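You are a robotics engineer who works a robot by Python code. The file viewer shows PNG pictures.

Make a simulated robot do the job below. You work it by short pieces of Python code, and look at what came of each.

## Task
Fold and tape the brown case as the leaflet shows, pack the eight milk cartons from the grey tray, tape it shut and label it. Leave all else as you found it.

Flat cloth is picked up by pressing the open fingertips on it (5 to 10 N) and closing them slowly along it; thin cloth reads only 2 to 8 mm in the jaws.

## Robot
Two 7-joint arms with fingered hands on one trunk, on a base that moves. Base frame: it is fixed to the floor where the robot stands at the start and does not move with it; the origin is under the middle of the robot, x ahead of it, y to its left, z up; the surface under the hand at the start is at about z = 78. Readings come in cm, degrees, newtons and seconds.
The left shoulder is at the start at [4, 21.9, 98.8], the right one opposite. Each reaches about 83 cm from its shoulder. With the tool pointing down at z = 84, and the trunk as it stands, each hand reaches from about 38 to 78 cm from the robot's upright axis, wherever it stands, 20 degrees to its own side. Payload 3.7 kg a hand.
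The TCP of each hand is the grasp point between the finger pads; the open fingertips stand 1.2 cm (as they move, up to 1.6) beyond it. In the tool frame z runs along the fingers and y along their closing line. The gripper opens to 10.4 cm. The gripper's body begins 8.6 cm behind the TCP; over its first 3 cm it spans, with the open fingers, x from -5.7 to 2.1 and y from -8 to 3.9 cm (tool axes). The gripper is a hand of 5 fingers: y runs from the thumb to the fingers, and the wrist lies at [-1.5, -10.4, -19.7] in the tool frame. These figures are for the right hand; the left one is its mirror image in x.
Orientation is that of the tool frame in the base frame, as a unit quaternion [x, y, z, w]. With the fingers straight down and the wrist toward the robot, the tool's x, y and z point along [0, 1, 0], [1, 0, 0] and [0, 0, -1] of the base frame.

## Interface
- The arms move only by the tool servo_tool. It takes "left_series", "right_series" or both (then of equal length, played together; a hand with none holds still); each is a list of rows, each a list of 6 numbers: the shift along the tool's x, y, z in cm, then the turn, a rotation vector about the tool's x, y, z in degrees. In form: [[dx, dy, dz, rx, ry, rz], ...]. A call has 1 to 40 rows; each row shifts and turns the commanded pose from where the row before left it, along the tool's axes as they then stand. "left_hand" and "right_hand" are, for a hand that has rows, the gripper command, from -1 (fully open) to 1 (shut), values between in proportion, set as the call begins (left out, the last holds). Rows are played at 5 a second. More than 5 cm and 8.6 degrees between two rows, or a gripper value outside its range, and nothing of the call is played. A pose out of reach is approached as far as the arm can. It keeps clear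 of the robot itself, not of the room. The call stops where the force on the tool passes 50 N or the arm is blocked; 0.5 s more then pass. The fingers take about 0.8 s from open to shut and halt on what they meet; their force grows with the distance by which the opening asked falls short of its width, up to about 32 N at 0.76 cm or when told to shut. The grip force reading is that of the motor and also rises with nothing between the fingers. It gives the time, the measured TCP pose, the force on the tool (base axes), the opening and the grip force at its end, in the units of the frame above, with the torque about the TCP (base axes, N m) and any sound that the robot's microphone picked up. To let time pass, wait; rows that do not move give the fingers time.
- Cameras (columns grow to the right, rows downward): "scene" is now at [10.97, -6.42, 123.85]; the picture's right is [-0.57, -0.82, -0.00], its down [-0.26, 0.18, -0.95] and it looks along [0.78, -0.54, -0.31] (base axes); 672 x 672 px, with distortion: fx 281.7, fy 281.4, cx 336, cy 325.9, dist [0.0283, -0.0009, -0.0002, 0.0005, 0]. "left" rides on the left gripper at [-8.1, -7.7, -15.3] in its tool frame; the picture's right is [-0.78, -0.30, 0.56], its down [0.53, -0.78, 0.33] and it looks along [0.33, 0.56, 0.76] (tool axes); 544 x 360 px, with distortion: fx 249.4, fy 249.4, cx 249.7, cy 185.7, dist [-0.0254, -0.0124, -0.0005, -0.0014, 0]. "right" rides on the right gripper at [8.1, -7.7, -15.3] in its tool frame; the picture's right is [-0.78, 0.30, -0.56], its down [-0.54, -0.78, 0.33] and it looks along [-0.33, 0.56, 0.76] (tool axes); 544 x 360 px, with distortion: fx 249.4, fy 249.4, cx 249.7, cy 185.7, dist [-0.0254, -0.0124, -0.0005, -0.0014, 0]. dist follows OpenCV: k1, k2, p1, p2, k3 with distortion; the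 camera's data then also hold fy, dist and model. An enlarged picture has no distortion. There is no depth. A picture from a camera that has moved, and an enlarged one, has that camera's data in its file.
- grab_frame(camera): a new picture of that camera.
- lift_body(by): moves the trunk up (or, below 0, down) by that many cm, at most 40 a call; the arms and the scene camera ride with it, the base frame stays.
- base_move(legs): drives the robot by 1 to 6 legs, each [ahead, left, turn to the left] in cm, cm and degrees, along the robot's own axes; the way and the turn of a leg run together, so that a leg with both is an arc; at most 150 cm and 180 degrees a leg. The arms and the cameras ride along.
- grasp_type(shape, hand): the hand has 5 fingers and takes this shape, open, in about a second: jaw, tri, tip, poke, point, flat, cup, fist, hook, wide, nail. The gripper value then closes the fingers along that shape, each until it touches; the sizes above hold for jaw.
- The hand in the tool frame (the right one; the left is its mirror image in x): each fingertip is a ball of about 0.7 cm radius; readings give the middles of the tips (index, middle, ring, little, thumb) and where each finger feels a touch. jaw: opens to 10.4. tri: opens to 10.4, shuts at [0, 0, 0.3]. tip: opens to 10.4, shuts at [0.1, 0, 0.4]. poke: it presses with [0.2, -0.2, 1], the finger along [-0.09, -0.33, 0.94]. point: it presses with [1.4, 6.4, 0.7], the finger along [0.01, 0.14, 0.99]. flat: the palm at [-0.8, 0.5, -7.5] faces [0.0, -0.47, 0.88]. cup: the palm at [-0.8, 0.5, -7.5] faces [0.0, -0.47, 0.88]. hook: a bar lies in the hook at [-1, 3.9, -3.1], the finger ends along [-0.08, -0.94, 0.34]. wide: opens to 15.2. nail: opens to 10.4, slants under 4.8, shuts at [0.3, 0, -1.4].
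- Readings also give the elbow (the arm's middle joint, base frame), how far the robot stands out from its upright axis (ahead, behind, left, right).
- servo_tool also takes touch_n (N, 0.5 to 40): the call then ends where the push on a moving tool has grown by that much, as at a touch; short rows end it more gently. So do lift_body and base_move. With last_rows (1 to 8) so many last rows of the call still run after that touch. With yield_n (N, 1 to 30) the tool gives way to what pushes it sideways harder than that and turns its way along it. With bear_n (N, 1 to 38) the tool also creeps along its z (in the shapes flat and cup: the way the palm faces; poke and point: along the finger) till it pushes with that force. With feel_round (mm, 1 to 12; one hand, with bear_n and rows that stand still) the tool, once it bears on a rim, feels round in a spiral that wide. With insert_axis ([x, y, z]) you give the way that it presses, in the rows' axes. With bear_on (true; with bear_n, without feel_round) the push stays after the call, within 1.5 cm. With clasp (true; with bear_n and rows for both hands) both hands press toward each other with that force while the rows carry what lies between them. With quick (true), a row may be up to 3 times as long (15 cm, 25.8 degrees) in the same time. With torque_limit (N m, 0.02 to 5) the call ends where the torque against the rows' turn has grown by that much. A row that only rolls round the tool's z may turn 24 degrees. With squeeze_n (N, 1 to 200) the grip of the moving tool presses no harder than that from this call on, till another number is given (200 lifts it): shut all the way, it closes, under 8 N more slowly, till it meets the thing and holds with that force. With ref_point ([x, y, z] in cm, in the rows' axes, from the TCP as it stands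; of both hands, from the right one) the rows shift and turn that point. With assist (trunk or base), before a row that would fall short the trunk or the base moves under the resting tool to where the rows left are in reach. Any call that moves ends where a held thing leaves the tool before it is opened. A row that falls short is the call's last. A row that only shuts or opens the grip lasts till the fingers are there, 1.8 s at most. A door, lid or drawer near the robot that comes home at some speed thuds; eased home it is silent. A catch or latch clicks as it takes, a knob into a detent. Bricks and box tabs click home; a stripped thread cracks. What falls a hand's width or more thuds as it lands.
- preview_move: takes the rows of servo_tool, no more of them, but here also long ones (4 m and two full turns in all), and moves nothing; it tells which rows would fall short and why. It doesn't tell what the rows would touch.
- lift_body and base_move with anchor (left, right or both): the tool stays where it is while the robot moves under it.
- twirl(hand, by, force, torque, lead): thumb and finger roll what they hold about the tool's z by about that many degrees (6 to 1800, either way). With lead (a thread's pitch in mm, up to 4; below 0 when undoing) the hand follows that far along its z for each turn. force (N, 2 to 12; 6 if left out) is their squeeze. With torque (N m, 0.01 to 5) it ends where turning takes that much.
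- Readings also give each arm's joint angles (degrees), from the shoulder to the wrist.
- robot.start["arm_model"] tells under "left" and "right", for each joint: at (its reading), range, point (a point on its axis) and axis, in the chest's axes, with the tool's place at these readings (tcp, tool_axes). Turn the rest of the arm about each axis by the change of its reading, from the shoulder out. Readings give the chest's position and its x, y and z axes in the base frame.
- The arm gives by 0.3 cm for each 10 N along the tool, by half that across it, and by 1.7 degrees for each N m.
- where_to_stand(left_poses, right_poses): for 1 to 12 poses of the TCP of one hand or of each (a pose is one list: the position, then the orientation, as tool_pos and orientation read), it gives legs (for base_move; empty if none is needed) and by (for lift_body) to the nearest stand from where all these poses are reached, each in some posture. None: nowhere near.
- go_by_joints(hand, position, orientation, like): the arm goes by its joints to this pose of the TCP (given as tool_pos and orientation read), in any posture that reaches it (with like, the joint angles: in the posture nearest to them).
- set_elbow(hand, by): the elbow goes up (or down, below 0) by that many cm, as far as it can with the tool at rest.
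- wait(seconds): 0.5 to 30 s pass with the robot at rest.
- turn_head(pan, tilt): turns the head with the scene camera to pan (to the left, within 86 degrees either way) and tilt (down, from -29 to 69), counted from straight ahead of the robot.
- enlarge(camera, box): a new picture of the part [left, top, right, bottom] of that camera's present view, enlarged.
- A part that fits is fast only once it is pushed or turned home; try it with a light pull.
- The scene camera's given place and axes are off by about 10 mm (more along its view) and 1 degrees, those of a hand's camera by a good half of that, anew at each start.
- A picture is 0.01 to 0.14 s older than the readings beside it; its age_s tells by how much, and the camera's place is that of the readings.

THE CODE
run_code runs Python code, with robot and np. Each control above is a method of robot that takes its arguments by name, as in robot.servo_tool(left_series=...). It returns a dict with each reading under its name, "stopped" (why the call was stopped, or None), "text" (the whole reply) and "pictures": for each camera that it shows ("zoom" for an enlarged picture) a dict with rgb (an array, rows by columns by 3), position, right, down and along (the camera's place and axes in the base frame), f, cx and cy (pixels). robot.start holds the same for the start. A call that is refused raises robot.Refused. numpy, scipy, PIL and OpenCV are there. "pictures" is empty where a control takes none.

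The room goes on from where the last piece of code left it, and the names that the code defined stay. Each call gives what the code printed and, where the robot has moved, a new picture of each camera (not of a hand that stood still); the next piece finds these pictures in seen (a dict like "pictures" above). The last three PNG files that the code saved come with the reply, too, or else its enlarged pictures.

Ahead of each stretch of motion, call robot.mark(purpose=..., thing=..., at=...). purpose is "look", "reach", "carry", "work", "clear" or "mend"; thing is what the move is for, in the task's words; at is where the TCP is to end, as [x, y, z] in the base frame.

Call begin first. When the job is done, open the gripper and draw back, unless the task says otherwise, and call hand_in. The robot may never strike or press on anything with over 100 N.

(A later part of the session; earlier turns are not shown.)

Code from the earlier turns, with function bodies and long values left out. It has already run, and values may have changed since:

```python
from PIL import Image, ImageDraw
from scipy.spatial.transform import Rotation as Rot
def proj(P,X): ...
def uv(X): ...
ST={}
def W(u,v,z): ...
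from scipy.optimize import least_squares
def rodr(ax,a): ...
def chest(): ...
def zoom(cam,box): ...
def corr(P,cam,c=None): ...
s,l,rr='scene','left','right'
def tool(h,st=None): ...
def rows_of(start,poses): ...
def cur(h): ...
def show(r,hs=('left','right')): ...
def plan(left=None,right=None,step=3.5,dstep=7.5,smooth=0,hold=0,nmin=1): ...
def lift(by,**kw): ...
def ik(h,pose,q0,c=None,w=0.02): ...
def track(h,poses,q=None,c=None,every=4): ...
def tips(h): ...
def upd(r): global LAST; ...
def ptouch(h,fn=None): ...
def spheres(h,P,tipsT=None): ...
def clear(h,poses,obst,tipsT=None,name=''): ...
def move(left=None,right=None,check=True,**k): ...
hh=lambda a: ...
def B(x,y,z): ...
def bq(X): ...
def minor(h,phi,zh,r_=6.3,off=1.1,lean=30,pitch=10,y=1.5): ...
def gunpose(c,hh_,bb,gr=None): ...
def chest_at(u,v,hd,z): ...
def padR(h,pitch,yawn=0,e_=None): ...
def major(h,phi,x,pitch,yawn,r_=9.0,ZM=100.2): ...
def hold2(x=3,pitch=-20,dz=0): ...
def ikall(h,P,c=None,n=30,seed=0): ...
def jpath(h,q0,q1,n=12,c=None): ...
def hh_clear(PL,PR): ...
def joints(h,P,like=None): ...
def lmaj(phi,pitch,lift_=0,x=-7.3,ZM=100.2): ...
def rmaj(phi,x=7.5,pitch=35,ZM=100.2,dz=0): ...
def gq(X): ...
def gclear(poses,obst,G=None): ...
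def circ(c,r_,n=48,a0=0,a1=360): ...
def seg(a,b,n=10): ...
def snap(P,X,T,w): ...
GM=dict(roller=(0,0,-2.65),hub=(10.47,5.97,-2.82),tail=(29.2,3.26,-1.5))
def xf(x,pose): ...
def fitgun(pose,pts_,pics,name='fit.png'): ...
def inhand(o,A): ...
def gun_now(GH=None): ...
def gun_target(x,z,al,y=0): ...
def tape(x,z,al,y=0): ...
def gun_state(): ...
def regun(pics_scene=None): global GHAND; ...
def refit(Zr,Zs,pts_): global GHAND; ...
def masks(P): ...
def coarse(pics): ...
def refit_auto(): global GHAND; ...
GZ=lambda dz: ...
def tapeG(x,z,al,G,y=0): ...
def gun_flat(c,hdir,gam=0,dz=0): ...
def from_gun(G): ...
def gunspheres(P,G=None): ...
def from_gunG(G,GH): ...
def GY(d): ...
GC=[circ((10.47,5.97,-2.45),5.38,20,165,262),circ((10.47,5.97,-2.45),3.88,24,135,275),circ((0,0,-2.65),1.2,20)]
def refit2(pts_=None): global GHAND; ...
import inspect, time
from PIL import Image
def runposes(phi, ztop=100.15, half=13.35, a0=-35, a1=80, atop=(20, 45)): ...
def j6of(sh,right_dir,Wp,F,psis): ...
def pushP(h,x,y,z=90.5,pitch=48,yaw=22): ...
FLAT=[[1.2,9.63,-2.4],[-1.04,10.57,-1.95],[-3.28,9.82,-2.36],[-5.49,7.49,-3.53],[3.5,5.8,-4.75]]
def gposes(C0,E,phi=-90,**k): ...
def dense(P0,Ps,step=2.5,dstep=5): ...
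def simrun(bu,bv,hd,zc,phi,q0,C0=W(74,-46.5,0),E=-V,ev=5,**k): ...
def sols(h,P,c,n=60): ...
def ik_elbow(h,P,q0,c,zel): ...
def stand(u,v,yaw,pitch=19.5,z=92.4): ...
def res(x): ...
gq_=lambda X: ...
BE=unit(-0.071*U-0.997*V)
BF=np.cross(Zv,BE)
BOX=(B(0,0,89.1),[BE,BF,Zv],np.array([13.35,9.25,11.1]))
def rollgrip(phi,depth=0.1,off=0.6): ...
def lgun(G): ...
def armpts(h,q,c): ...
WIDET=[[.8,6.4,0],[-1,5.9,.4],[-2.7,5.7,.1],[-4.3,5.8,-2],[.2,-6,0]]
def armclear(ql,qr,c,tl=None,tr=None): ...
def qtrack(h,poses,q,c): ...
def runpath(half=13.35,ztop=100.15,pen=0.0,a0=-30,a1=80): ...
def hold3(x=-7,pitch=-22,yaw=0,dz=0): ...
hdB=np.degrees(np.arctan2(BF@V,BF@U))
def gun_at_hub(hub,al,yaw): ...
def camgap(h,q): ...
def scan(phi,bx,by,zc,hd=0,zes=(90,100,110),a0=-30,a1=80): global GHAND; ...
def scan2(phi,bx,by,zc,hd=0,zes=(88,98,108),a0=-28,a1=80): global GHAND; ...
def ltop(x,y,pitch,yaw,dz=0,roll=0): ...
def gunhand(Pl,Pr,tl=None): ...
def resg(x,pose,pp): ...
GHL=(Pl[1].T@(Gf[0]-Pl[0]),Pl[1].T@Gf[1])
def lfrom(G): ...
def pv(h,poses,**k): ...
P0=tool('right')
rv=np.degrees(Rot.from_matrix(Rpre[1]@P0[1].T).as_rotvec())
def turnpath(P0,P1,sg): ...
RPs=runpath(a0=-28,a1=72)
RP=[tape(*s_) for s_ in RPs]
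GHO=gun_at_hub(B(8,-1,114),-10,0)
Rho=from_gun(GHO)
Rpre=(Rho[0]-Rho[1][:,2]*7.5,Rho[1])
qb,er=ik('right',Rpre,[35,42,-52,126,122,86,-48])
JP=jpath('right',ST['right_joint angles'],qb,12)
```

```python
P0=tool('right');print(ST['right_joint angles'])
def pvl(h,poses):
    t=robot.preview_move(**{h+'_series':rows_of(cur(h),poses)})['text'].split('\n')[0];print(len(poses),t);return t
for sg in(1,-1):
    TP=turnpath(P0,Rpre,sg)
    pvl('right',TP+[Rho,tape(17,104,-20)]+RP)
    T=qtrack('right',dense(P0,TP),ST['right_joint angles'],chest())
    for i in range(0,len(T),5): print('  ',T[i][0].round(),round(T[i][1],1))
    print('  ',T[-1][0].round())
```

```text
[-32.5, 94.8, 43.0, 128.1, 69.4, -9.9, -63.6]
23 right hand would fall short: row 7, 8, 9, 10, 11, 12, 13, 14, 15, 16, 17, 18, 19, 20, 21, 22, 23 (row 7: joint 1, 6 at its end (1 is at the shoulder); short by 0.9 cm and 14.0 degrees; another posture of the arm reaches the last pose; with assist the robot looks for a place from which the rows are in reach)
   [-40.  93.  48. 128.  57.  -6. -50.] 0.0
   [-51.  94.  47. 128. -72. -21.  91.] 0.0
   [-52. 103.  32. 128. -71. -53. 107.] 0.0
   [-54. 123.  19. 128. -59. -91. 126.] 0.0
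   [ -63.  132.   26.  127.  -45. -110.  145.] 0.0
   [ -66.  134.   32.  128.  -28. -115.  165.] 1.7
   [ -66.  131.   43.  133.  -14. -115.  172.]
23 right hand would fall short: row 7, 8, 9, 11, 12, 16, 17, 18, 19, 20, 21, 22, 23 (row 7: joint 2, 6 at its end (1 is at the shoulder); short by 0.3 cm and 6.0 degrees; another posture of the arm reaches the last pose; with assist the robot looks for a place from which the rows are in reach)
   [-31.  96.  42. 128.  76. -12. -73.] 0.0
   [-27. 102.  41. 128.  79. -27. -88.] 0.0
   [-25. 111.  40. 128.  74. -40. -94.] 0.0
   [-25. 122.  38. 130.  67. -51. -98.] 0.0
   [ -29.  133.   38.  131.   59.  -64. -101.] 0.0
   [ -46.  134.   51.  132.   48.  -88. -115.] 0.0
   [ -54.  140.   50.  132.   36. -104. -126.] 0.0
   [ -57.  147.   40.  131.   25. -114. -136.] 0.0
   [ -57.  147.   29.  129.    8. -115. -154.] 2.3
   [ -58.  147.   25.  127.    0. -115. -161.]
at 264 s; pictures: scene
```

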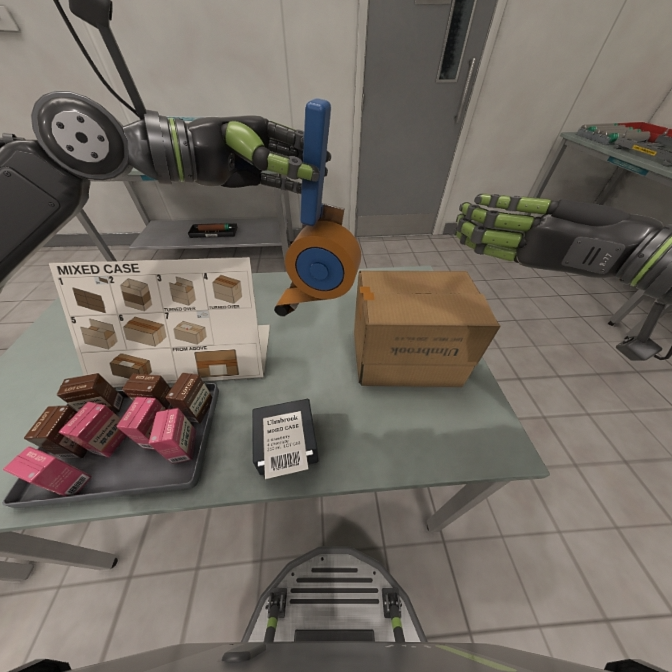

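```python
GHO=gun_at_hub(B(5,1,114.5),-5,25);Rho=from_gun(GHO);Rpre=(Rho[0]-Rho[1][:,2]*7.5,Rho[1])
c=chest();last=None
for q,el in sols('right',Rpre,c,40):
    if (last is None or np.abs(q-last).max()>6): print(q.round(),el.round());last=q
qb,er=ik('right',Rpre,[35,50,-45,120,115,60,-45]);print(qb.round(),er)
JP=jpath('right',ST['right_joint angles'],qb,12);clear('right',JP,[BOX],[[.6,8.4,-1.5],[-1.1,8.4,-1.3],[-2.7,8.4,-1.7],[-4.5,7.9,-3.8],[0,-8.3,-1.5]]);print(np.array([uv(P[0]) for P in JP]).round().T)
T=qtrack('right',dense(Rpre,[Rho,tape(17,104,-20)]+RP,4,10),qb,c);print([int(q[5]) for q,_ in T],[int(q[4]) for q,_ in T],max(e for _,e in T))
try:
    joints('right',Rpre,like=qb);print(uv(ST['right_elbow']))
except robot.Refused as ex: print(ex)
```

```text
[ 10.   3.  12. 123.  17. -21.  44.] [ 24. -46.  88.]
[  9.   6.  11. 123.  11. -20.  51.] [ 24. -47.  88.]
[  12.   -4.   17.  123. -149.   24. -155.] [ 25. -42.  89.]
[  8.  14.   5. 123. -10. -20.  79.] [ 23. -51.  89.]
[  8.  22.   0. 123. -26. -23. 100.] [ 22. -55.  90.]
[  8.  27.  -3. 123. -33. -25. 111.] [ 22. -57.  91.]
[ 10.  41. -13. 123. -47. -36. 134.] [ 22. -64.  96.]
[ 27.  62. -41. 123. -52. -55. 157.] [ 24. -71. 105.]
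[ 31.  64. -47. 123. 129.  57. -21.] [ 24. -71. 107.]
[ 49.  68. -68. 123. 129.  64. -14.] [ 26. -72. 111.]
[  78.   69. -102.  123.  132.   73.   -6.] [ 28. -73. 116.]
[  88.   68. -114.  123.  133.   76.   -3.] [ 29. -72. 118.]
[ 103.   64. -132.  123.  135.   81.    2.] [ 30. -72. 121.]
[ 113.   59. -146.  123.  -42.  -87. -172.] [ 32. -70. 125.]
[-57. 135.  17. 123. 146.  96.  20.] [ 36. -66. 130.]
[ -56.  136.   16.  123.  -33.  -97. -159.] [ 36. -66. 130.]
[ 26.  61. -40. 123. 128.  54. -24.] 0.00418412475937853
 right [[20.2 20.  18.3 16.5 14.9 13.7 12.6 11.7 10.9 10.1  9.4  8.5]]
[[ 63.  63.  62.  62.  62.  62.  63.  63.  64.  65.  66.  67.]
 [-49. -50. -51. -51. -52. -52. -53. -53. -53. -53. -52. -51.]
 [123. 122. 122. 122. 122. 121. 121. 120. 120. 118. 117. 115.]]
[51, 49, 52, 55, 57, 59, 61, 62, 62, 62, 63, 64, 64, 63, 62, 62, 62, 62, 63, 63, 63, 63, 62, 61, 58, 55, 55, 57] [129, 128, 130, 131, 133, 135, 138, 136, 132, 129, 133, 135, 130, 125, 119, 115, 112, 109, 108, 106, 105, 103, 102, 102, 102, 103, 99, 94] 0.002392788840236555
it found no way there; nothing moved
at 264 s; pictures: scene
```

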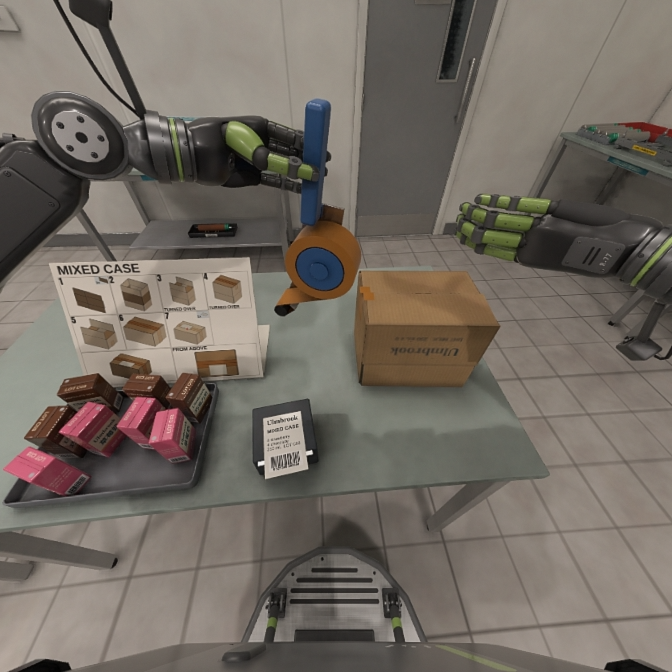

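```python
P0=tool('right')
for d in([-3,-12,-8],[-6,-10,-10],[0,-16,-10],[-4,-8,-6]):
    P1=(P0[0]+W(*d),P0[1]);T=qtrack('right',dense(P0,[P1]),ST['right_joint angles'],chest());print(d,T[-1][0].round(),T[-1][1].round(2));pvl('right',[P1])
    clear('right',[P1],[BOX])
```

```text
[-3, -12, -8] [ -21.   64.   36.  116.  123.  -35. -140.] 0.0
1 every row is in reach
 right [[12.7]]
[-6, -10, -10] [ -27.   57.   40.  123.  118.  -36. -138.] 0.0
1 every row is in reach
 right [[12.3]]
[0, -16, -10] [ -13.   67.   25.  104.  135.  -37. -154.] 0.0
1 every row is in reach
 right [[10.]]
[-4, -8, -6] [ -26.   68.   39.  125.  115.  -28. -127.] 0.0
1 every row is in reach
 right [[15.]]
at 264 s; pictures: scene
```

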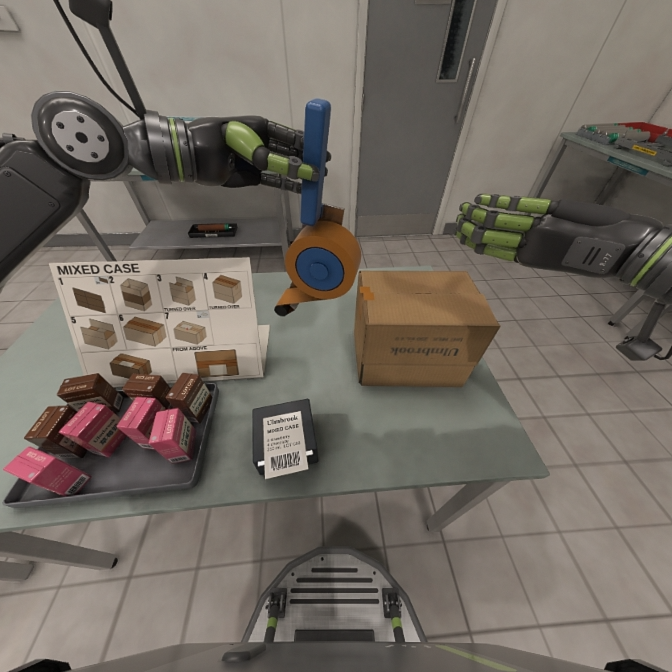

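```python
qa=np.array(ST['right_joint angles']);c=chest()
qm=np.array([-25,78,30,125,78,18,-58.])
off=tool('right')[0]-jpath('right',qa,qa,2)[0][0];print(off)
JP=jpath('right',qa,qm,6)[1:]+jpath('right',qm,qb,10)[1:]
JP=[(p+off*(1-i/len(JP)),R) for i,(p,R) in enumerate(JP)];JP[-1]=Rpre
print(np.array([uv(P[0]) for P in JP]).round().T);clear('right',JP,[BOX])
T=qtrack('right',dense(tool('right'),JP),qa,c)
for i in range(0,len(T),4): print('  ',T[i][0].round(),round(T[i][1],1))
print(T[-1][0].round())
pvl('right',JP+[Rho,tape(17,104,-20)]+RP)
```

```text
[ 0.02 -0.2  -0.37]
[[ 63.  63.  62.  62.  61.  61.  62.  62.  63.  63.  64.  65.  66.  67.]
 [-51. -52. -53. -55. -56. -57. -57. -56. -56. -56. -55. -54. -53. -51.]
 [123. 124. 124. 125. 126. 125. 124. 123. 122. 121. 120. 118. 117. 115.]]
 right [[19.4 19.  18.6 18.3 18.1 18.4 16.5 14.6 13.  11.9 10.9 10.   9.2  8.5]]
   [-33.  93.  42. 127.  72.  -6. -65.] 0.0
   [-35.  86.  41. 126.  75.   8. -61.] 0.0
   [-35.  81.  37. 125.  81.  23. -59.] 0.0
   [-36.  83.  31. 124.  91.  35. -51.] 0.0
   [-38.  90.  25. 124. 101.  50. -41.] 0.0
   [-47. 100.  25. 124. 111.  66. -28.] 0.0
   [-52. 112.  23. 124. 122.  81. -12.] 0.0
   [-54. 129.  16. 123. 139.  95.  11.] 0.0
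[-57. 134.  17. 123. 146.  96.  20.]
29 every row is in reach
at 264 s; pictures: scene
```

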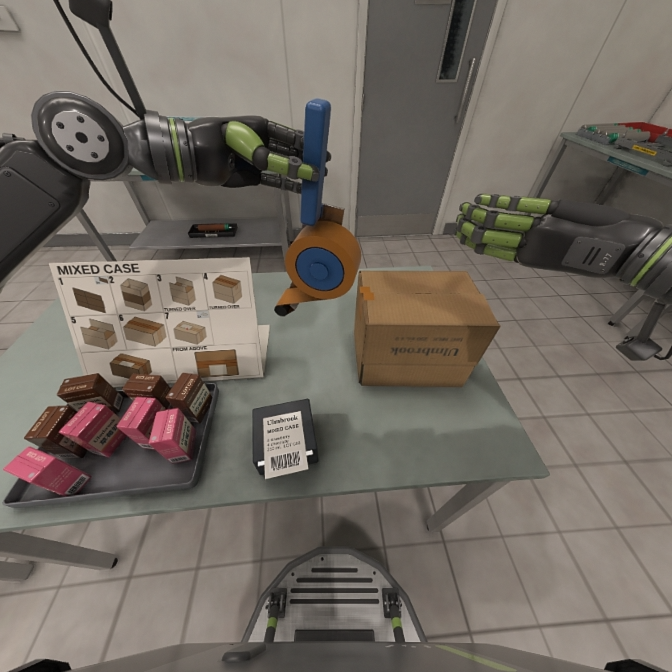

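```python
for qm1,qm2 in(([-25,62,35,122,85,20,-60],[5,50,0,115,105,40,-45]),([-20,65,25,118,85,20,-60],[10,55,-15,110,110,42,-40]),([-20,60,20,115,90,20,-60],[15,50,-25,105,115,45,-35])):
    JP=jpath('right',qa,qm1,6)[1:]+jpath('right',qm1,qm2,6)[1:]+jpath('right',qm2,qb,5)[1:]
    JP=[(p+off*(1-i/len(JP)),R) for i,(p,R) in enumerate(JP)];JP[-1]=Rpre
    print(np.array([uv(P[0]) for P in JP]).round().T);clear('right',JP,[BOX],[[.6,8.4,-1.5],[-1.1,8.4,-1.3],[-2.7,8.4,-1.7],[-4.5,7.9,-3.8],[0,-8.3,-1.5]])
    T=qtrack('right',dense(tool('right'),JP),qa,c)
    for i in range(0,len(T),7): print('  ',T[i][0].round(),round(T[i][1],1))
    print(T[-1][0].round())
    pvl('right',JP+[Rho,tape(17,104,-20)]+RP)
```

```text
[[ 63.  62.  61.  60.  58.  59.  60.  61.  63.  64.  66.  67.  67.  67.]
 [-53. -56. -59. -63. -67. -68. -68. -68. -67. -66. -61. -57. -54. -51.]
 [124. 125. 125. 126. 125. 124. 123. 122. 121. 121. 120. 119. 117. 115.]]
 right [[19.6 19.3 19.2 19.  18.9 18.1 17.5 17.  15.1 13.2 11.7 11.1 10.   8.5]]
   [-33.  92.  42. 127.  72.  -7. -66.] 0.0
   [-35.  76.  43. 124.  81.  13. -62.] 0.0
   [-28.  67.  30. 120.  92.  33. -56.] 0.0
   [ -2.  59.   3. 116. 103.  43. -45.] 0.0
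   [ 12.  47. -11. 119. 117.  39. -40.] 0.0
[ 12.  45. -17. 123. 131.  39. -40.]
29 every row is in reach
[[ 63.  63.  63.  62.  62.  63.  64.  65.  67.  69.  69.  68.  68.  67.]
 [-53. -56. -60. -63. -67. -67. -66. -66. -65. -63. -60. -56. -54. -51.]
 [123. 123. 123. 123. 121. 120. 118. 117. 115. 114. 114. 115. 115. 115.]]
 right [[19.2 18.5 17.7 16.9 16.  15.  14.2 11.3  8.4  5.8  6.3  7.3  8.   8.5]]
   [-33.  92.  42. 127.  72.  -7. -65.] 0.0
   [-34.  79.  38. 121.  83.  14. -63.] 0.0
   [-26.  76.  18. 116.  96.  39. -54.] 0.0
   [  3.  60.  -8. 112. 104.  40. -43.] 0.0
   [ 12.  48. -15. 117. 120.  38. -40.] 0.0
[ 12.  46. -18. 123. 131.  40. -39.]
29 every row is in reach
[[ 63.  63.  63.  63.  62.  64.  65.  67.  69.  71.  71.  70.  68.  67.]
 [-54. -58. -62. -66. -69. -68. -67. -65. -63. -61. -58. -55. -53. -51.]
 [122. 121. 120. 117. 114. 113. 111. 110. 108. 107. 110. 112. 113. 115.]]
 right [[18.9 18.  17.  15.9 14.8 13.   9.5  5.8  2.  -0.4  2.4  4.8  6.8  8.5]]
   [-33.  92.  42. 127.  72.  -7. -65.] 0.0
   [-33.  78.  35. 120.  83.  11. -63.] 0.0
   [-25.  69.  17. 114.  95.  32. -57.] 0.0
   [ -1.  54.  -4. 109. 103.  33. -46.] 0.0
   [ 10.  39. -12. 109. 116.  34. -43.] 0.0
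[ 11.  42. -14. 123. 133.  37. -44.]
29 every row is in reach
at 264 s; pictures: scene
```

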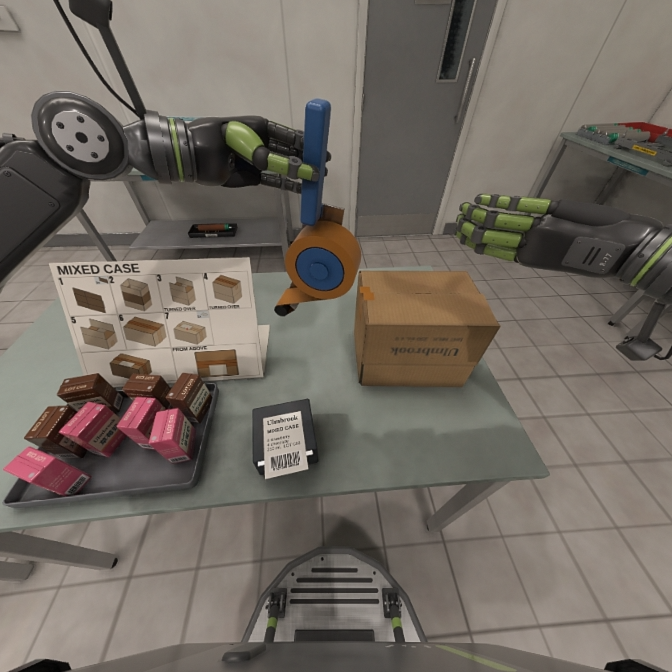

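```python
qm1,qm2=[-20,65,25,118,85,20,-60],[10,55,-15,110,110,42,-40]
JP=jpath('right',qa,qm1,6)[1:]+jpath('right',qm1,qm2,6)[1:]+jpath('right',qm2,qb,5)[1:]
JP=[(p+off*(1-i/len(JP)),R) for i,(p,R) in enumerate(JP)];JP[-1]=Rpre
robot.mark(purpose='mend',thing='tape gun: hand it over to the right hand',at=[float(x) for x in Rpre[0]])
r=move(right=JP,smooth=1,step=4,dstep=8);print(uv(ST['right_elbow']),ST['chest position'])
LP=[lfrom(gun_at_hub(W(70,-26,116.5),-8,0)),lfrom(gun_at_hub(B(-7,-2,115.5),-6,17)),lfrom(GHO)]
ps=plan(left=LP,smooth=1)['left'];gclear(ps,[BOX],GHL);track('left',ps,every=3);print([hh_clear(P,Rpre) for P in ps],[round(float((np.linalg.norm(spheres('right',Rpre)[0][:,None]-gunspheres(P,GHL)[0][None],axis=2)-spheres('right',Rpre)[1][:,None]-gunspheres(P,GHL)[1][None]).min()),1) for P in ps])
print(hh_clear(lfrom(GHO),Rho))
```

```text
stopped: None t 269.5
right uv [ 67.14 -51.12 114.85] F [-0.38  0.59  0.1 ] T [-0.04  0.01  0.  ] gap 15.17 grip 0.2 q [9.6, 39.2, -11.2, 123.7, 135.6, 34.3, -49.6]
  | left_touch: [[-0.72, 1.55, 0.37], [0.99, 1.44, 0.4], [2.73, 1.37, -0.01], [4.0, 1.44, -0.87], [-0.14, -1.9, 0.32]]
  | right joints allow a turn about the tool's z of: [30.0, -20.0]
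   right 20 rows; off target [ 0.06 -0.06  0.05] 0.21
[ 21.66 -63.14  94.86] [4.67, -25.16, 119.18]
gun [[11.8 11.1  8.4  6.   4.4  4.   3.7  3.4  3.1]]
left 0 [ 87.  42. -61.  98.  97. -38.  76.] 0.0 elbow [ 46.  19. 119.]
left 3 [ 87.  26. -63.  98.  49. -45. 119.] 0.0 elbow [ 50.  11. 118.]
left 6 [ 87.   7. -65.  88.  24. -57. 135.] 0.0 elbow [ 52.   1. 118.]
left 8 [ 88.  -6. -67.  74.  17. -58. 140.] 0.0 elbow [ 51.  -6. 119.]
[27.5, 25.9, 24.1, 22.3, 20.7, 18.2, 15.2, 12.4, 9.9] [16.8, 14.4, 12.1, 10.2, 8.4, 7.3, 6.8, 6.6, 6.3]
7.5
at 270 s; pictures: scene, right
```

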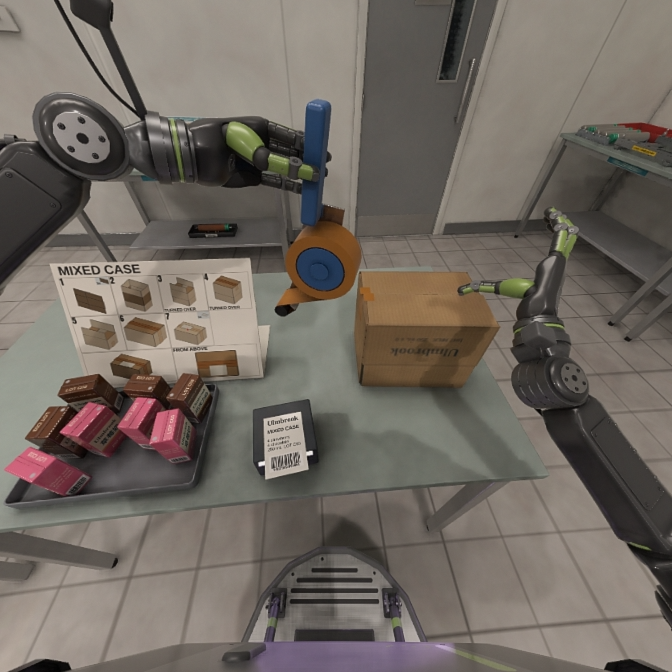

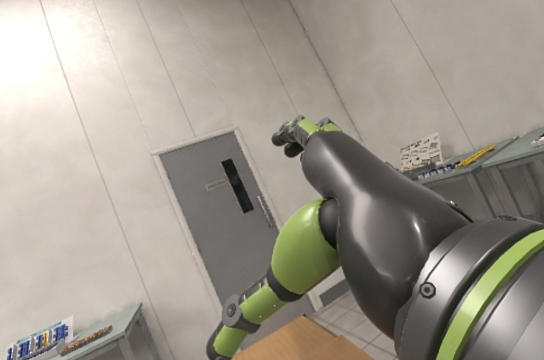

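```python
t=pvl('right',[Rho,tape(17,104,-20),tape(16.5,96,-28)]+RP+[tape(-14.55,94.3,50),tape(-14.55,94.3,30)])
T=qtrack('right',dense(Rpre,[Rho,tape(17,104,-20)]+RP,4,10),ST['right_joint angles'],chest());print([int(q[5]) for q,_ in T],[int(q[4]) for q,_ in T],max(e for _,e in T))
if 'every row' in t:
    robot.mark(purpose='mend',thing='tape gun: hand it over to the right hand',at=[float(x) for x in LP[-1][0]])
    r=move(left=LP,smooth=1,step=3)
```

```text
18 every row is in reach
[32, 31, 33, 35, 37, 39, 41, 40, 38, 37, 40, 42, 41, 40, 38, 39, 39, 39, 40, 40, 41, 41, 41, 40, 37, 33, 35, 40] [133, 131, 131, 131, 132, 133, 133, 130, 123, 116, 124, 127, 121, 115, 109, 104, 100, 97, 95, 93, 90, 88, 86, 84, 84, 84, 80, 74] 0.0036989683981179973
stopped: None t 272.7
left uv [ 73.22 -47.87 127.26] F [-0.27 -0.12 -3.8 ] T [0.05 0.02 0.01] gap 2.11 grip 32.2 q [92.9, -3.7, -74.1, 75.9, 19.4, -57.0, 147.8]
  | left_touch: [[-0.7, 1.5, 0.41], [0.99, 1.51, 0.41], [2.74, 1.44, 0.03], [4.0, 1.34, -0.9], [-0.12, -1.94, 0.31]]
  | left joints allow a turn about the tool's z of: [70.0, -90.0]
   left 10 rows; off target [-0.48 -0.17 -0.06] 0.36
at 273 s; pictures: scene, left
```

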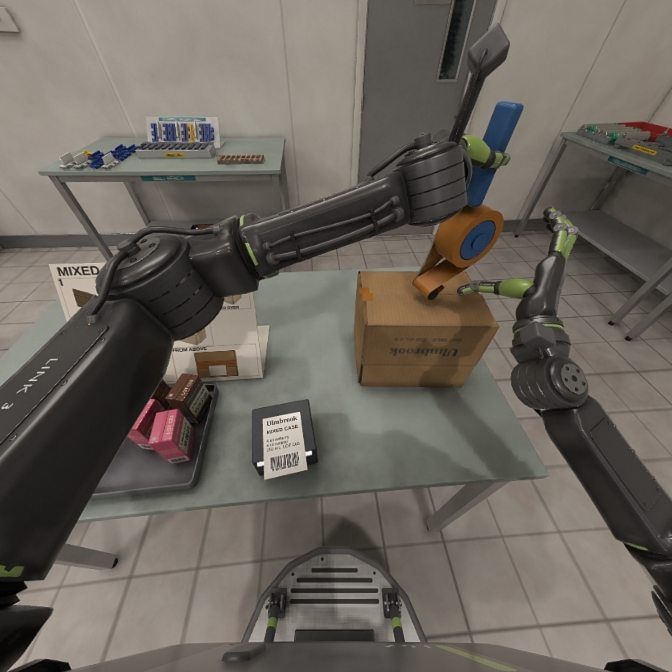

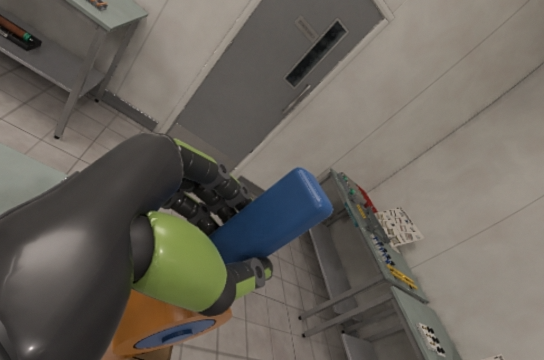

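```python
Pl=tool('left');Gh=(Pl[0]+Pl[1]@GHL[0],Pl[1]@GHL[1])
Rn=corr(robot.grab_frame(camera='right')['pictures']['right'],rr)
cpt=proj(Rn,Gh[0]+Gh[1]@np.array([8,4,-2]))[0];print(cpt)
ZgR=corr(zoom('right',[60,120,420,358]),rr);ZgS=corr(zoom('scene',[395,195,515,315]),s)
for P in(ZgR,ZgS): print([(k,proj(P,Gh[0]+Gh[1]@np.array(GM[k]))[0].round()) for k in GM])
Image.fromarray(Rn['rgb']).save('c.png');Image.fromarray(ZgR['rgb']).save('a.png');Image.fromarray(ZgS['rgb']).save('b.png')
```

```text
[218.82 270.84]
[('roller', array([234., 410.])), ('hub', array([260., 170.])), ('tail', array([129., -72.]))]
[('roller', array([213., 555.])), ('hub', array([467., 259.])), ('tail', array([ 682., -484.]))]
at 273 s; pictures: c.png, a.png, b.png
```

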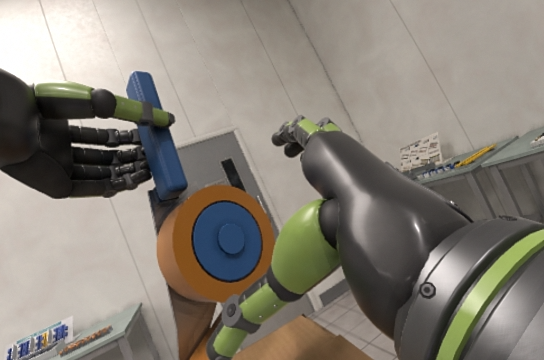

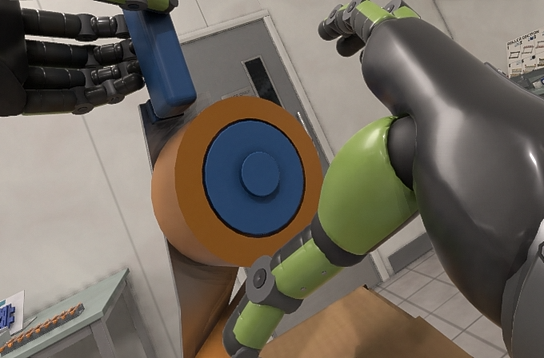

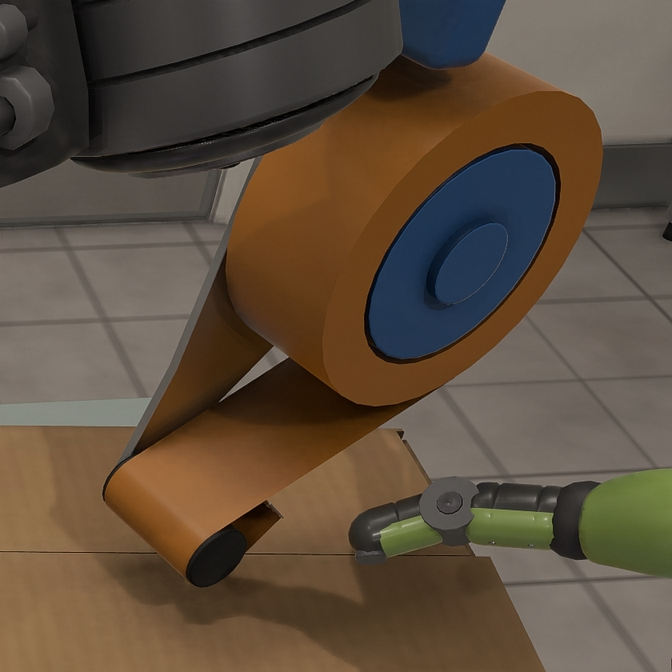

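```python
pp=[(ZgR,'hub',260,173),(ZgS,'hub',473,263),(ZgS,'roller',217,557),(Rn,'tail',141,74)]
def resg2(x,pose,pp): return np.r_[resg(x,pose,pp[:3]),x*np.array([1,1,1,1,1,1])*0.5]
so=least_squares(resg2,np.zeros(6),args=(Gh,pp));print(so.x.round(2),so.fun[:6].round(1));Gf=xf(so.x,Gh)
print('shift',uv(Gf[0]+Gf[1]@[10.47,5.97,0]-Gh[0]-Gh[1]@[10.47,5.97,0]))
GHAND=rollgrip(45,depth=0.3);Rho=from_gun(Gf)
robot.mark(purpose='mend',thing='tape gun: take it round the roll',at=[float(x) for x in Rho[0]])
r=move(right=[Rho],step=2)
r=upd(robot.servo_tool(right_series=[[0]*6],right_hand=1));show(r);print(ST['right_fingertips'])
```

```text
[-0.01 -0.24 -0.13 -0.58  0.99 -1.4 ] [ 1.9 -3.4 -1.4  0.5 -0.2  0.3]
shift [-0.22 -0.08  0.03]
stopped: None t 274.7
right uv [ 73.81 -48.5  114.74] F [0.36 0.17 0.  ] T [-0.02 -0.02  0.  ] gap 15.17 grip 0.0 q [21.6, 28.6, -17.4, 109.9, 127.0, 30.0, -49.6]
  | left_touch: [[-0.72, 1.52, 0.36], [1.06, 1.46, 0.48], [2.72, 1.39, -0.05], [4.01, 1.33, -0.81], [-0.11, -1.9, 0.29]]
  | right joints allow a turn about the tool's z of: [40.0, -10.0]
   right 4 rows; off target [ 0.19  0.08 -0.02] 0.3
stopped: None t 276.2
left uv [ 73.24 -47.88 127.27] F [ 0.11  0.49 -5.  ] T [0.06 0.05 0.03] gap 2.11 grip 31.4 q [93.0, -3.7, -74.1, 75.9, 19.4, -57.0, 147.7]
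right uv [ 73.77 -48.53 114.75] F [ 0.62 -0.16  0.  ] T [-0.03 -0.   -0.01] gap 13.38 grip 0.1 q [21.6, 28.6, -17.4, 110.0, 127.1, 30.1, -49.7]
  | left_mean force: [0.19, -0.09, -4.0]
  | left_touch: [[-0.67, 1.55, 0.41], [0.98, 1.52, 0.42], [2.72, 1.46, -0.01], [3.99, 1.3, -0.8], [-0.14, -1.83, 0.31]]
  | right_mean force: [-0.41, 0.02, -0.24]
  | right joints allow a turn about the tool's z of: [40.0, -10.0]
[[0.63, 6.72, -0.26], [-1.1, 6.09, 0.35], [-2.76, 6.21, -0.1], [-4.3, 5.96, -2.08], [-0.05, -8.33, -1.5]]
at 276 s; pictures: scene, right
```

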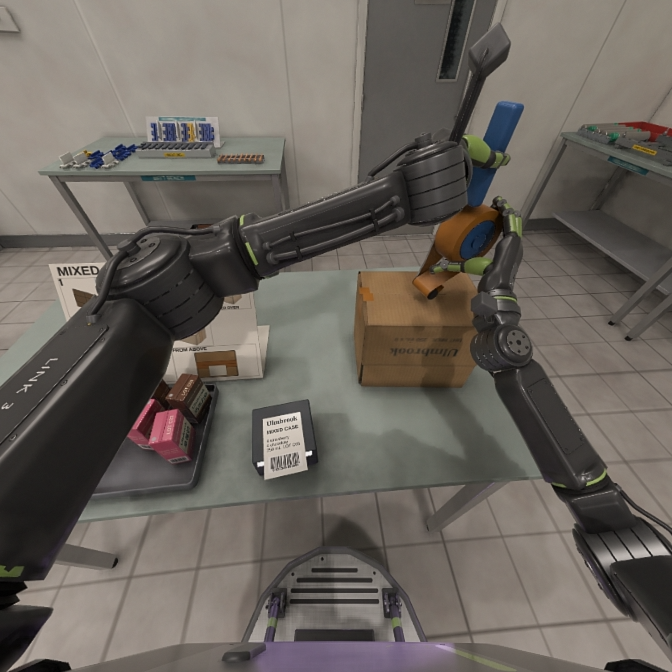

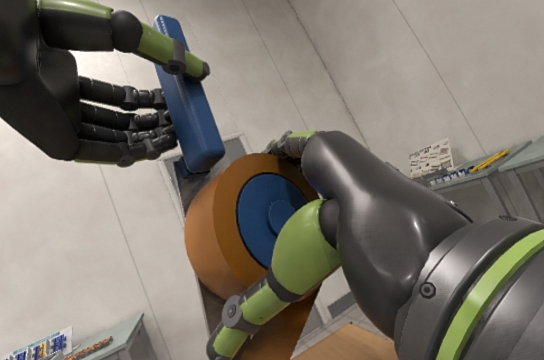

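```python
r=upd(robot.wait(seconds=0.6));show(r,['right']);print(ST['right_fingertips'])
o,A=Gf;print([ (A.T@(t-o)).round(2) for t in tips('right')])
ZgS=corr(zoom('scene',[400,190,530,320]),s);ZgR=corr(zoom('right',[130,170,400,358]),rr)
```

```text
stopped: None t 276.8
right uv [ 73.74 -48.71 114.87] F [-0.02 -0.67  0.3 ] T [-0.03 -0.11  0.  ] gap 10.37 grip 32.0 q [21.5, 28.7, -17.3, 110.0, 126.9, 30.0, -49.6]
  | left_mean force: [0.44, 0.27, -4.09]
  | left_touch: [[-0.65, 1.43, 0.44], [0.97, 1.49, 0.45], [2.69, 1.38, 0.0], [4.01, 1.43, -0.86], [-0.13, -1.85, 0.27]]
  | right_mean force: [-0.4, -0.22, 0.19]
  | right_touch: [[0.68, 5.1, -2.45], [-1.11, 5.08, 0.37], -, -, [0.07, -5.35, -2.68]]
[[0.51, 5.54, 0.12], [-1.16, 5.59, 0.26], [-2.75, 5.94, 0.09], [-4.18, 5.42, -1.79], [-0.03, -6.53, -0.16]]
[array([15.12,  9.08,  0.45]), array([13.98, 10.3 ,  0.59]), array([13.1 , 11.68,  0.42]), array([11.71, 12.32, -1.45]), array([6.18, 0.95, 0.26])]
at 277 s; pictures: scene, right, 451_zoom.png, 452_zoom.png
```

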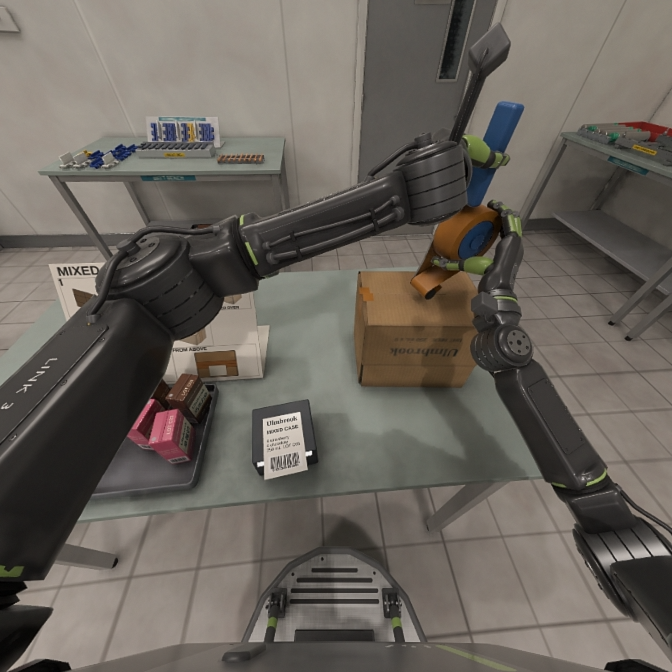

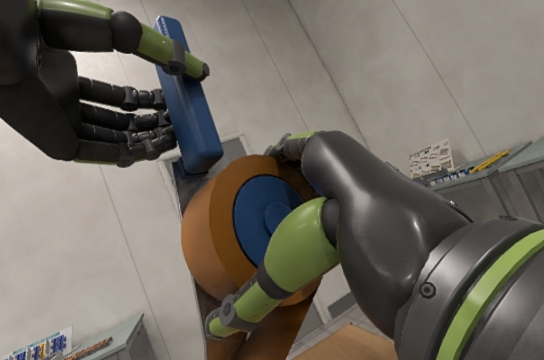

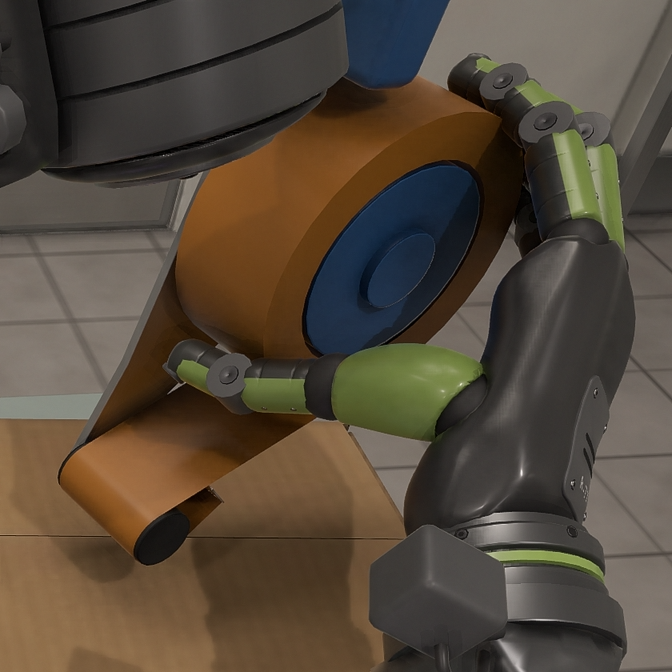

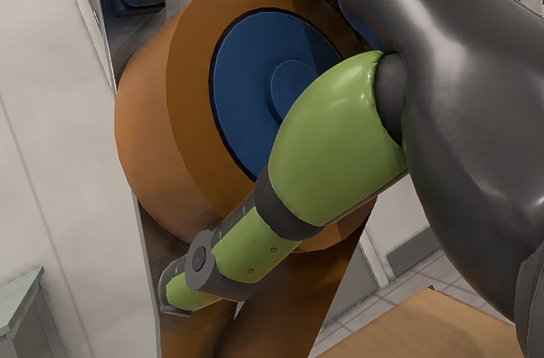

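```python
Pl=tool('left');Lo=(Pl[0]-Pl[1][:,2]*7,Pl[1])
robot.mark(purpose='clear',thing='tape gun: left hand lets go of the handle',at=[float(x) for x in Lo[0]])
r=upd(robot.servo_tool(left_series=[[0]*6],left_hand=-0.6))
r=move(left=[Lo]);show(r,['right']);print(ST['right_fingertips'])
GC_old=GC
def circ2(cx,cy,r_,k,a0,a1,n):
    a=np.radians(np.linspace(a0,a1,n));return (np.c_[cx+r_*np.cos(a),cy+r_*np.sin(a),np.full(n,k)],np.c_[-np.sin(a),np.cos(a),np.zeros(n)])
ZgS=corr(zoom('scene',[400,190,530,320]),s);ZgR=corr(zoom('right',[100,0,400,358]),rr);ZgL=corr(robot.grab_frame(camera='left')['pictures']['left'],l)
o,A=gun_now()
for P in(ZgS,ZgR,ZgL): print([(k,proj(P,o+A@np.array(GM[k]))[0].round()) for k in GM])
Image.fromarray(ZgR['rgb']).save('a.png');Image.fromarray(ZgS['rgb']).save('b.png')
```

```text
stopped: None t 280.5
left uv [ 70.8  -41.65 128.54] F [-0.36  0.06 -0.3 ] T [ 0.05 -0.01 -0.02] gap 8.25 grip 0.0 q [93.7, 7.6, -72.2, 92.7, 23.2, -63.9, 147.6]
  | right_touch: [[0.73, 5.32, -2.1], [-1.08, 5.32, 0.49], [-2.6, 4.98, 0.1], [-4.04, 4.33, -2.34], [0.05, -5.1, -2.56]]
  | left joints allow a turn about the tool's z of: [80.0, -110.0]
   left 2 rows; off target [-0.21 -0.13 -0.07] 0.18
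stopped: None t 280.5
right uv [ 73.78 -48.61 114.82] F [-0.68 -0.2   0.5 ] T [ 0.   -0.01 -0.02] gap 10.81 grip 31.9 q [21.8, 28.9, -17.6, 110.1, 127.6, 30.4, -50.0]
  | right_touch: [[0.73, 5.32, -2.1], [-1.08, 5.32, 0.49], [-2.6, 4.98, 0.1], [-4.04, 4.33, -2.34], [0.05, -5.1, -2.56]]
  | left joints allow a turn about the tool's z of: [80.0, -110.0]
[[0.61, 6.49, 0.02], [-1.09, 5.66, 0.52], [-2.81, 5.53, 0.05], [-4.33, 4.89, -1.53], [0.17, -6.12, 0.02]]
[('roller', array([178., 531.])), ('hub', array([415., 259.])), ('tail', array([ 617., -430.]))]
[('roller', array([299., 434.])), ('hub', array([303., 214.])), ('tail', array([188.,  13.]))]
[('roller', array([130., 361.])), ('hub', array([224., 328.])), ('tail', array([352., 232.]))]
at 280 s; pictures: scene, right, left, a.png, b.png
```

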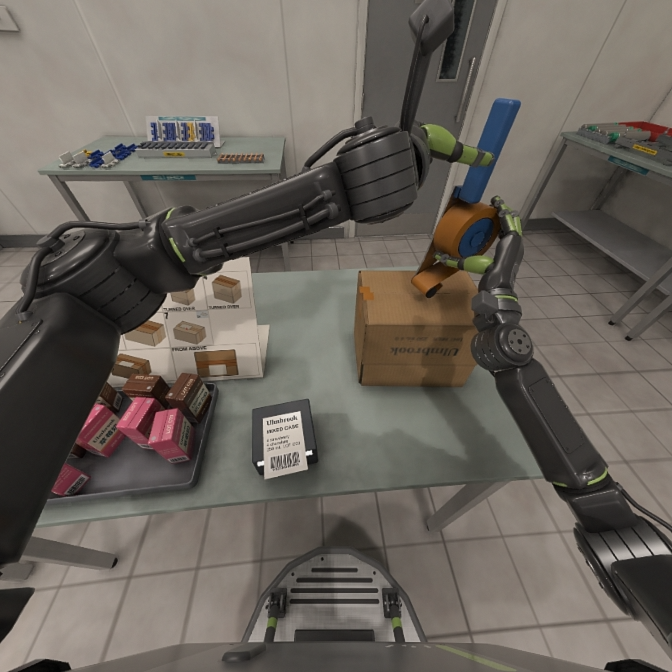

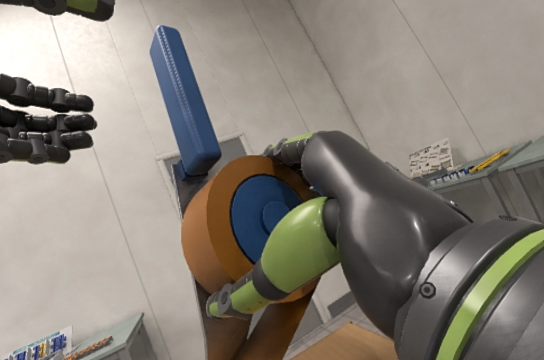

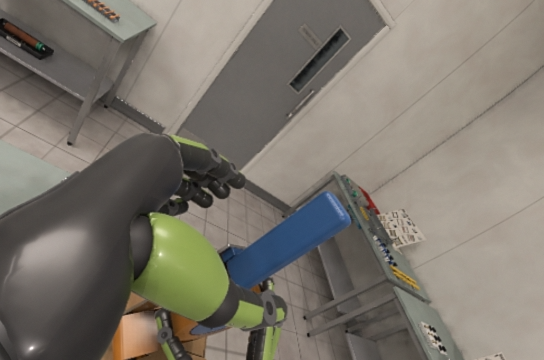

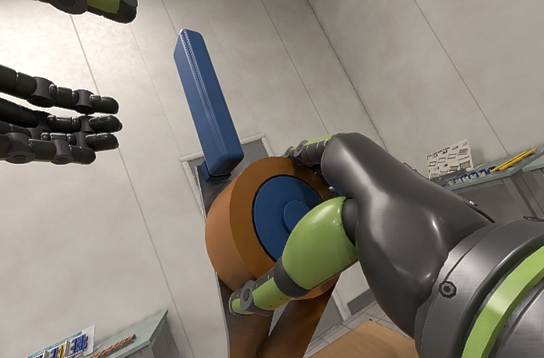

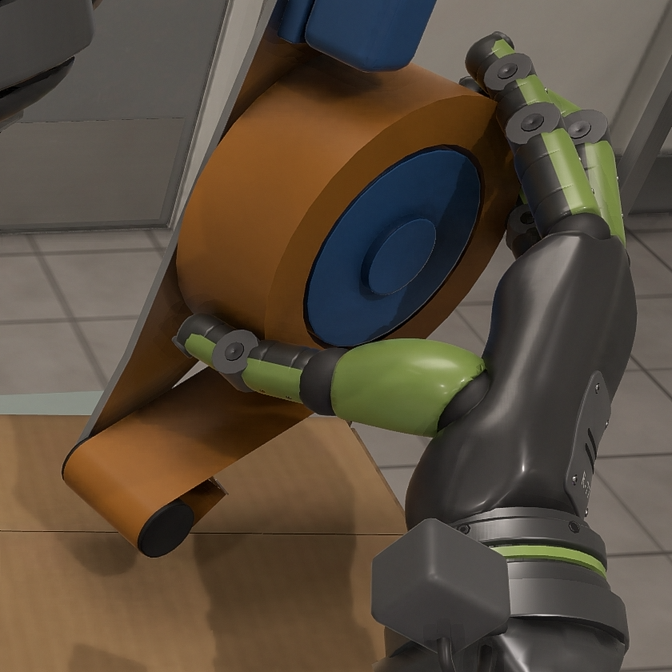

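```python
GC=[circ2(10.47,5.97,5.2,-2.4,-150,-60,16),circ2(10.47,5.97,3.75,-2.4,-170,-40,20),circ2(0,0,1.2,-2.65,0,340,20)]
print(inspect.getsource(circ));print([ (np.linalg.norm(X[0,:2]-[10.47,5.97]).round(2),X[0,2]) for X,T in GC_old])
o,A=gun_now()
pp=[(ZgS,'hub',402,256),(ZgS,'roller',166,528),(ZgR,'hub',296,217),(ZgR,'tail',181,32),(ZgL,'tail',347,219)]
so=least_squares(resg,np.zeros(6),args=((o,A),pp));print(so.x.round(2),so.fun.round(1));G1_=xf(so.x,(o,A))
Gf=fitgun(G1_,pp,[ZgS,ZgR])
for G in(G1_,Gf):
    GH=inhand(*G);print(GH[0].round(2),np.degrees(Rot.from_matrix(GHAND[1].T@GH[1]).as_rotvec()).round(1),'hub in tool',(GH[0]+GH[1]@[10.47,5.97,0]).round(2))
print(GHAND[0].round(2))
```

```text
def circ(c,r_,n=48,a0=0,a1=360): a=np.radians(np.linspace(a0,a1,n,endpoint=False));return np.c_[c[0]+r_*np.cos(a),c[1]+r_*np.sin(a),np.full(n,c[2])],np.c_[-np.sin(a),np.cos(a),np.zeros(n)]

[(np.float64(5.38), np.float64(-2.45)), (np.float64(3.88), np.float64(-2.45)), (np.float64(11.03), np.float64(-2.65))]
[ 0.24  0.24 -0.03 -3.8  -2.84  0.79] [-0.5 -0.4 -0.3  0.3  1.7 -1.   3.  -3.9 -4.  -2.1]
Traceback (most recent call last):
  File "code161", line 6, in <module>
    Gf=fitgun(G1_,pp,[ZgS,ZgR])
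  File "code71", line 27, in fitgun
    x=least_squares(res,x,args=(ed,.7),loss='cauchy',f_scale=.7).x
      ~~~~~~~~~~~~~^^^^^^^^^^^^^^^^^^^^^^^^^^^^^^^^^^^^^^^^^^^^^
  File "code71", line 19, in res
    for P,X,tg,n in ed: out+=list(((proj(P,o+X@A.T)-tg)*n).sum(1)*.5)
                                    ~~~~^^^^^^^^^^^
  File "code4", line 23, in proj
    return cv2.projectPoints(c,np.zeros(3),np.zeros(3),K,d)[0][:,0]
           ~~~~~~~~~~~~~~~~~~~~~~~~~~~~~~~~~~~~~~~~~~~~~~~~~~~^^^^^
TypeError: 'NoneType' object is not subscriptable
at 280 s; pictures: none, as the robot has not moved
```

```python
def fitgun2(pose,pts_,curves,name='fit.png',wp=.5):
    def res(x,ed,wp):
        o,A=xf(x,pose);out=[]
        for P,k,u,v in pts_: out+=list((proj(P,o+A@np.array(GM[k]))[0]-[u,v])*wp)
        for P,X,tg,n in ed: out+=list(((proj(P,o+X@A.T)-tg)*n).sum(1)*.6)
        return np.r_[out,x*0.02]
    x=np.zeros(6)
    for w in(7,5,3):
        o,A=xf(x,pose);ed=[]
        for P,cs in curves:
            for X,T in cs:
                tg,n,ok=snap(P,o+X@A.T,T@A.T,w)
                if ok.sum()>1: ed.append((P,X[ok],tg[ok],n[ok]))
        so=least_squares(res,x,args=(ed,wp),loss='cauchy',f_scale=.8);x=so.x
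    o,A=xf(x,pose);ims=[]
    for P,cs in curves:
        im=Image.fromarray(P['rgb']);d=ImageDraw.Draw(im)
        for X,T in cs:
            for u,v in proj(P,o+X@A.T): d.ellipse([u-1,v-1,u+1,v+1],fill=(0,255,0))
        for k in GM: u,v=proj(P,o+A@np.array(GM[k]))[0];d.ellipse([u-2,v-2,u+2,v+2],fill=(255,0,0))
        ims.append(im)
    out=Image.new('RGB',(sum(i.width for i in ims),max(i.height for i in ims)));xx=0
    for i in ims: out.paste(i,(xx,0));xx+=i.width
    out.save(name);return o,A
cS=[circ2(10.47,5.97,5.38,-2.45,-120,15,18),circ2(10.47,5.97,3.88,-2.45,-130,40,24),circ2(10.47,5.97,5.38,2.45,-110,-60,8),circ2(0,0,1.2,-2.65,0,340,20),circ2(0,0,1.2,2.65,-140,-50,6)]
cR=[circ2(10.47,5.97,5.38,-2.45,-125,10,18),circ2(10.47,5.97,3.88,-2.45,-125,10,20),circ2(10.47,5.97,5.38,2.45,-110,-50,8)]
Gf=fitgun2(G1_,pp,[(ZgS,cS),(ZgR,cR)])
for G in(G1_,Gf):
    GH=inhand(*G);print(GH[0].round(2),np.degrees(Rot.from_matrix(GHAND[1].T@GH[1]).as_rotvec()).round(1),'hub in tool',(GH[0]+GH[1]@[10.47,5.97,0]).round(2))
print(GHAND[0].round(2))
```

```text
[ -3.64 -11.59  -0.08] [-3.8 -2.8  0.8] hub in tool [-0.62  0.08  0.04]
[ -3.31 -11.77  -0.34] [-0.5 -2.8  2.8] hub in tool [-0.71 -0.01  0.1 ]
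[ -3.78 -11.37  -0.3 ]
at 280 s; pictures: fit.png
```

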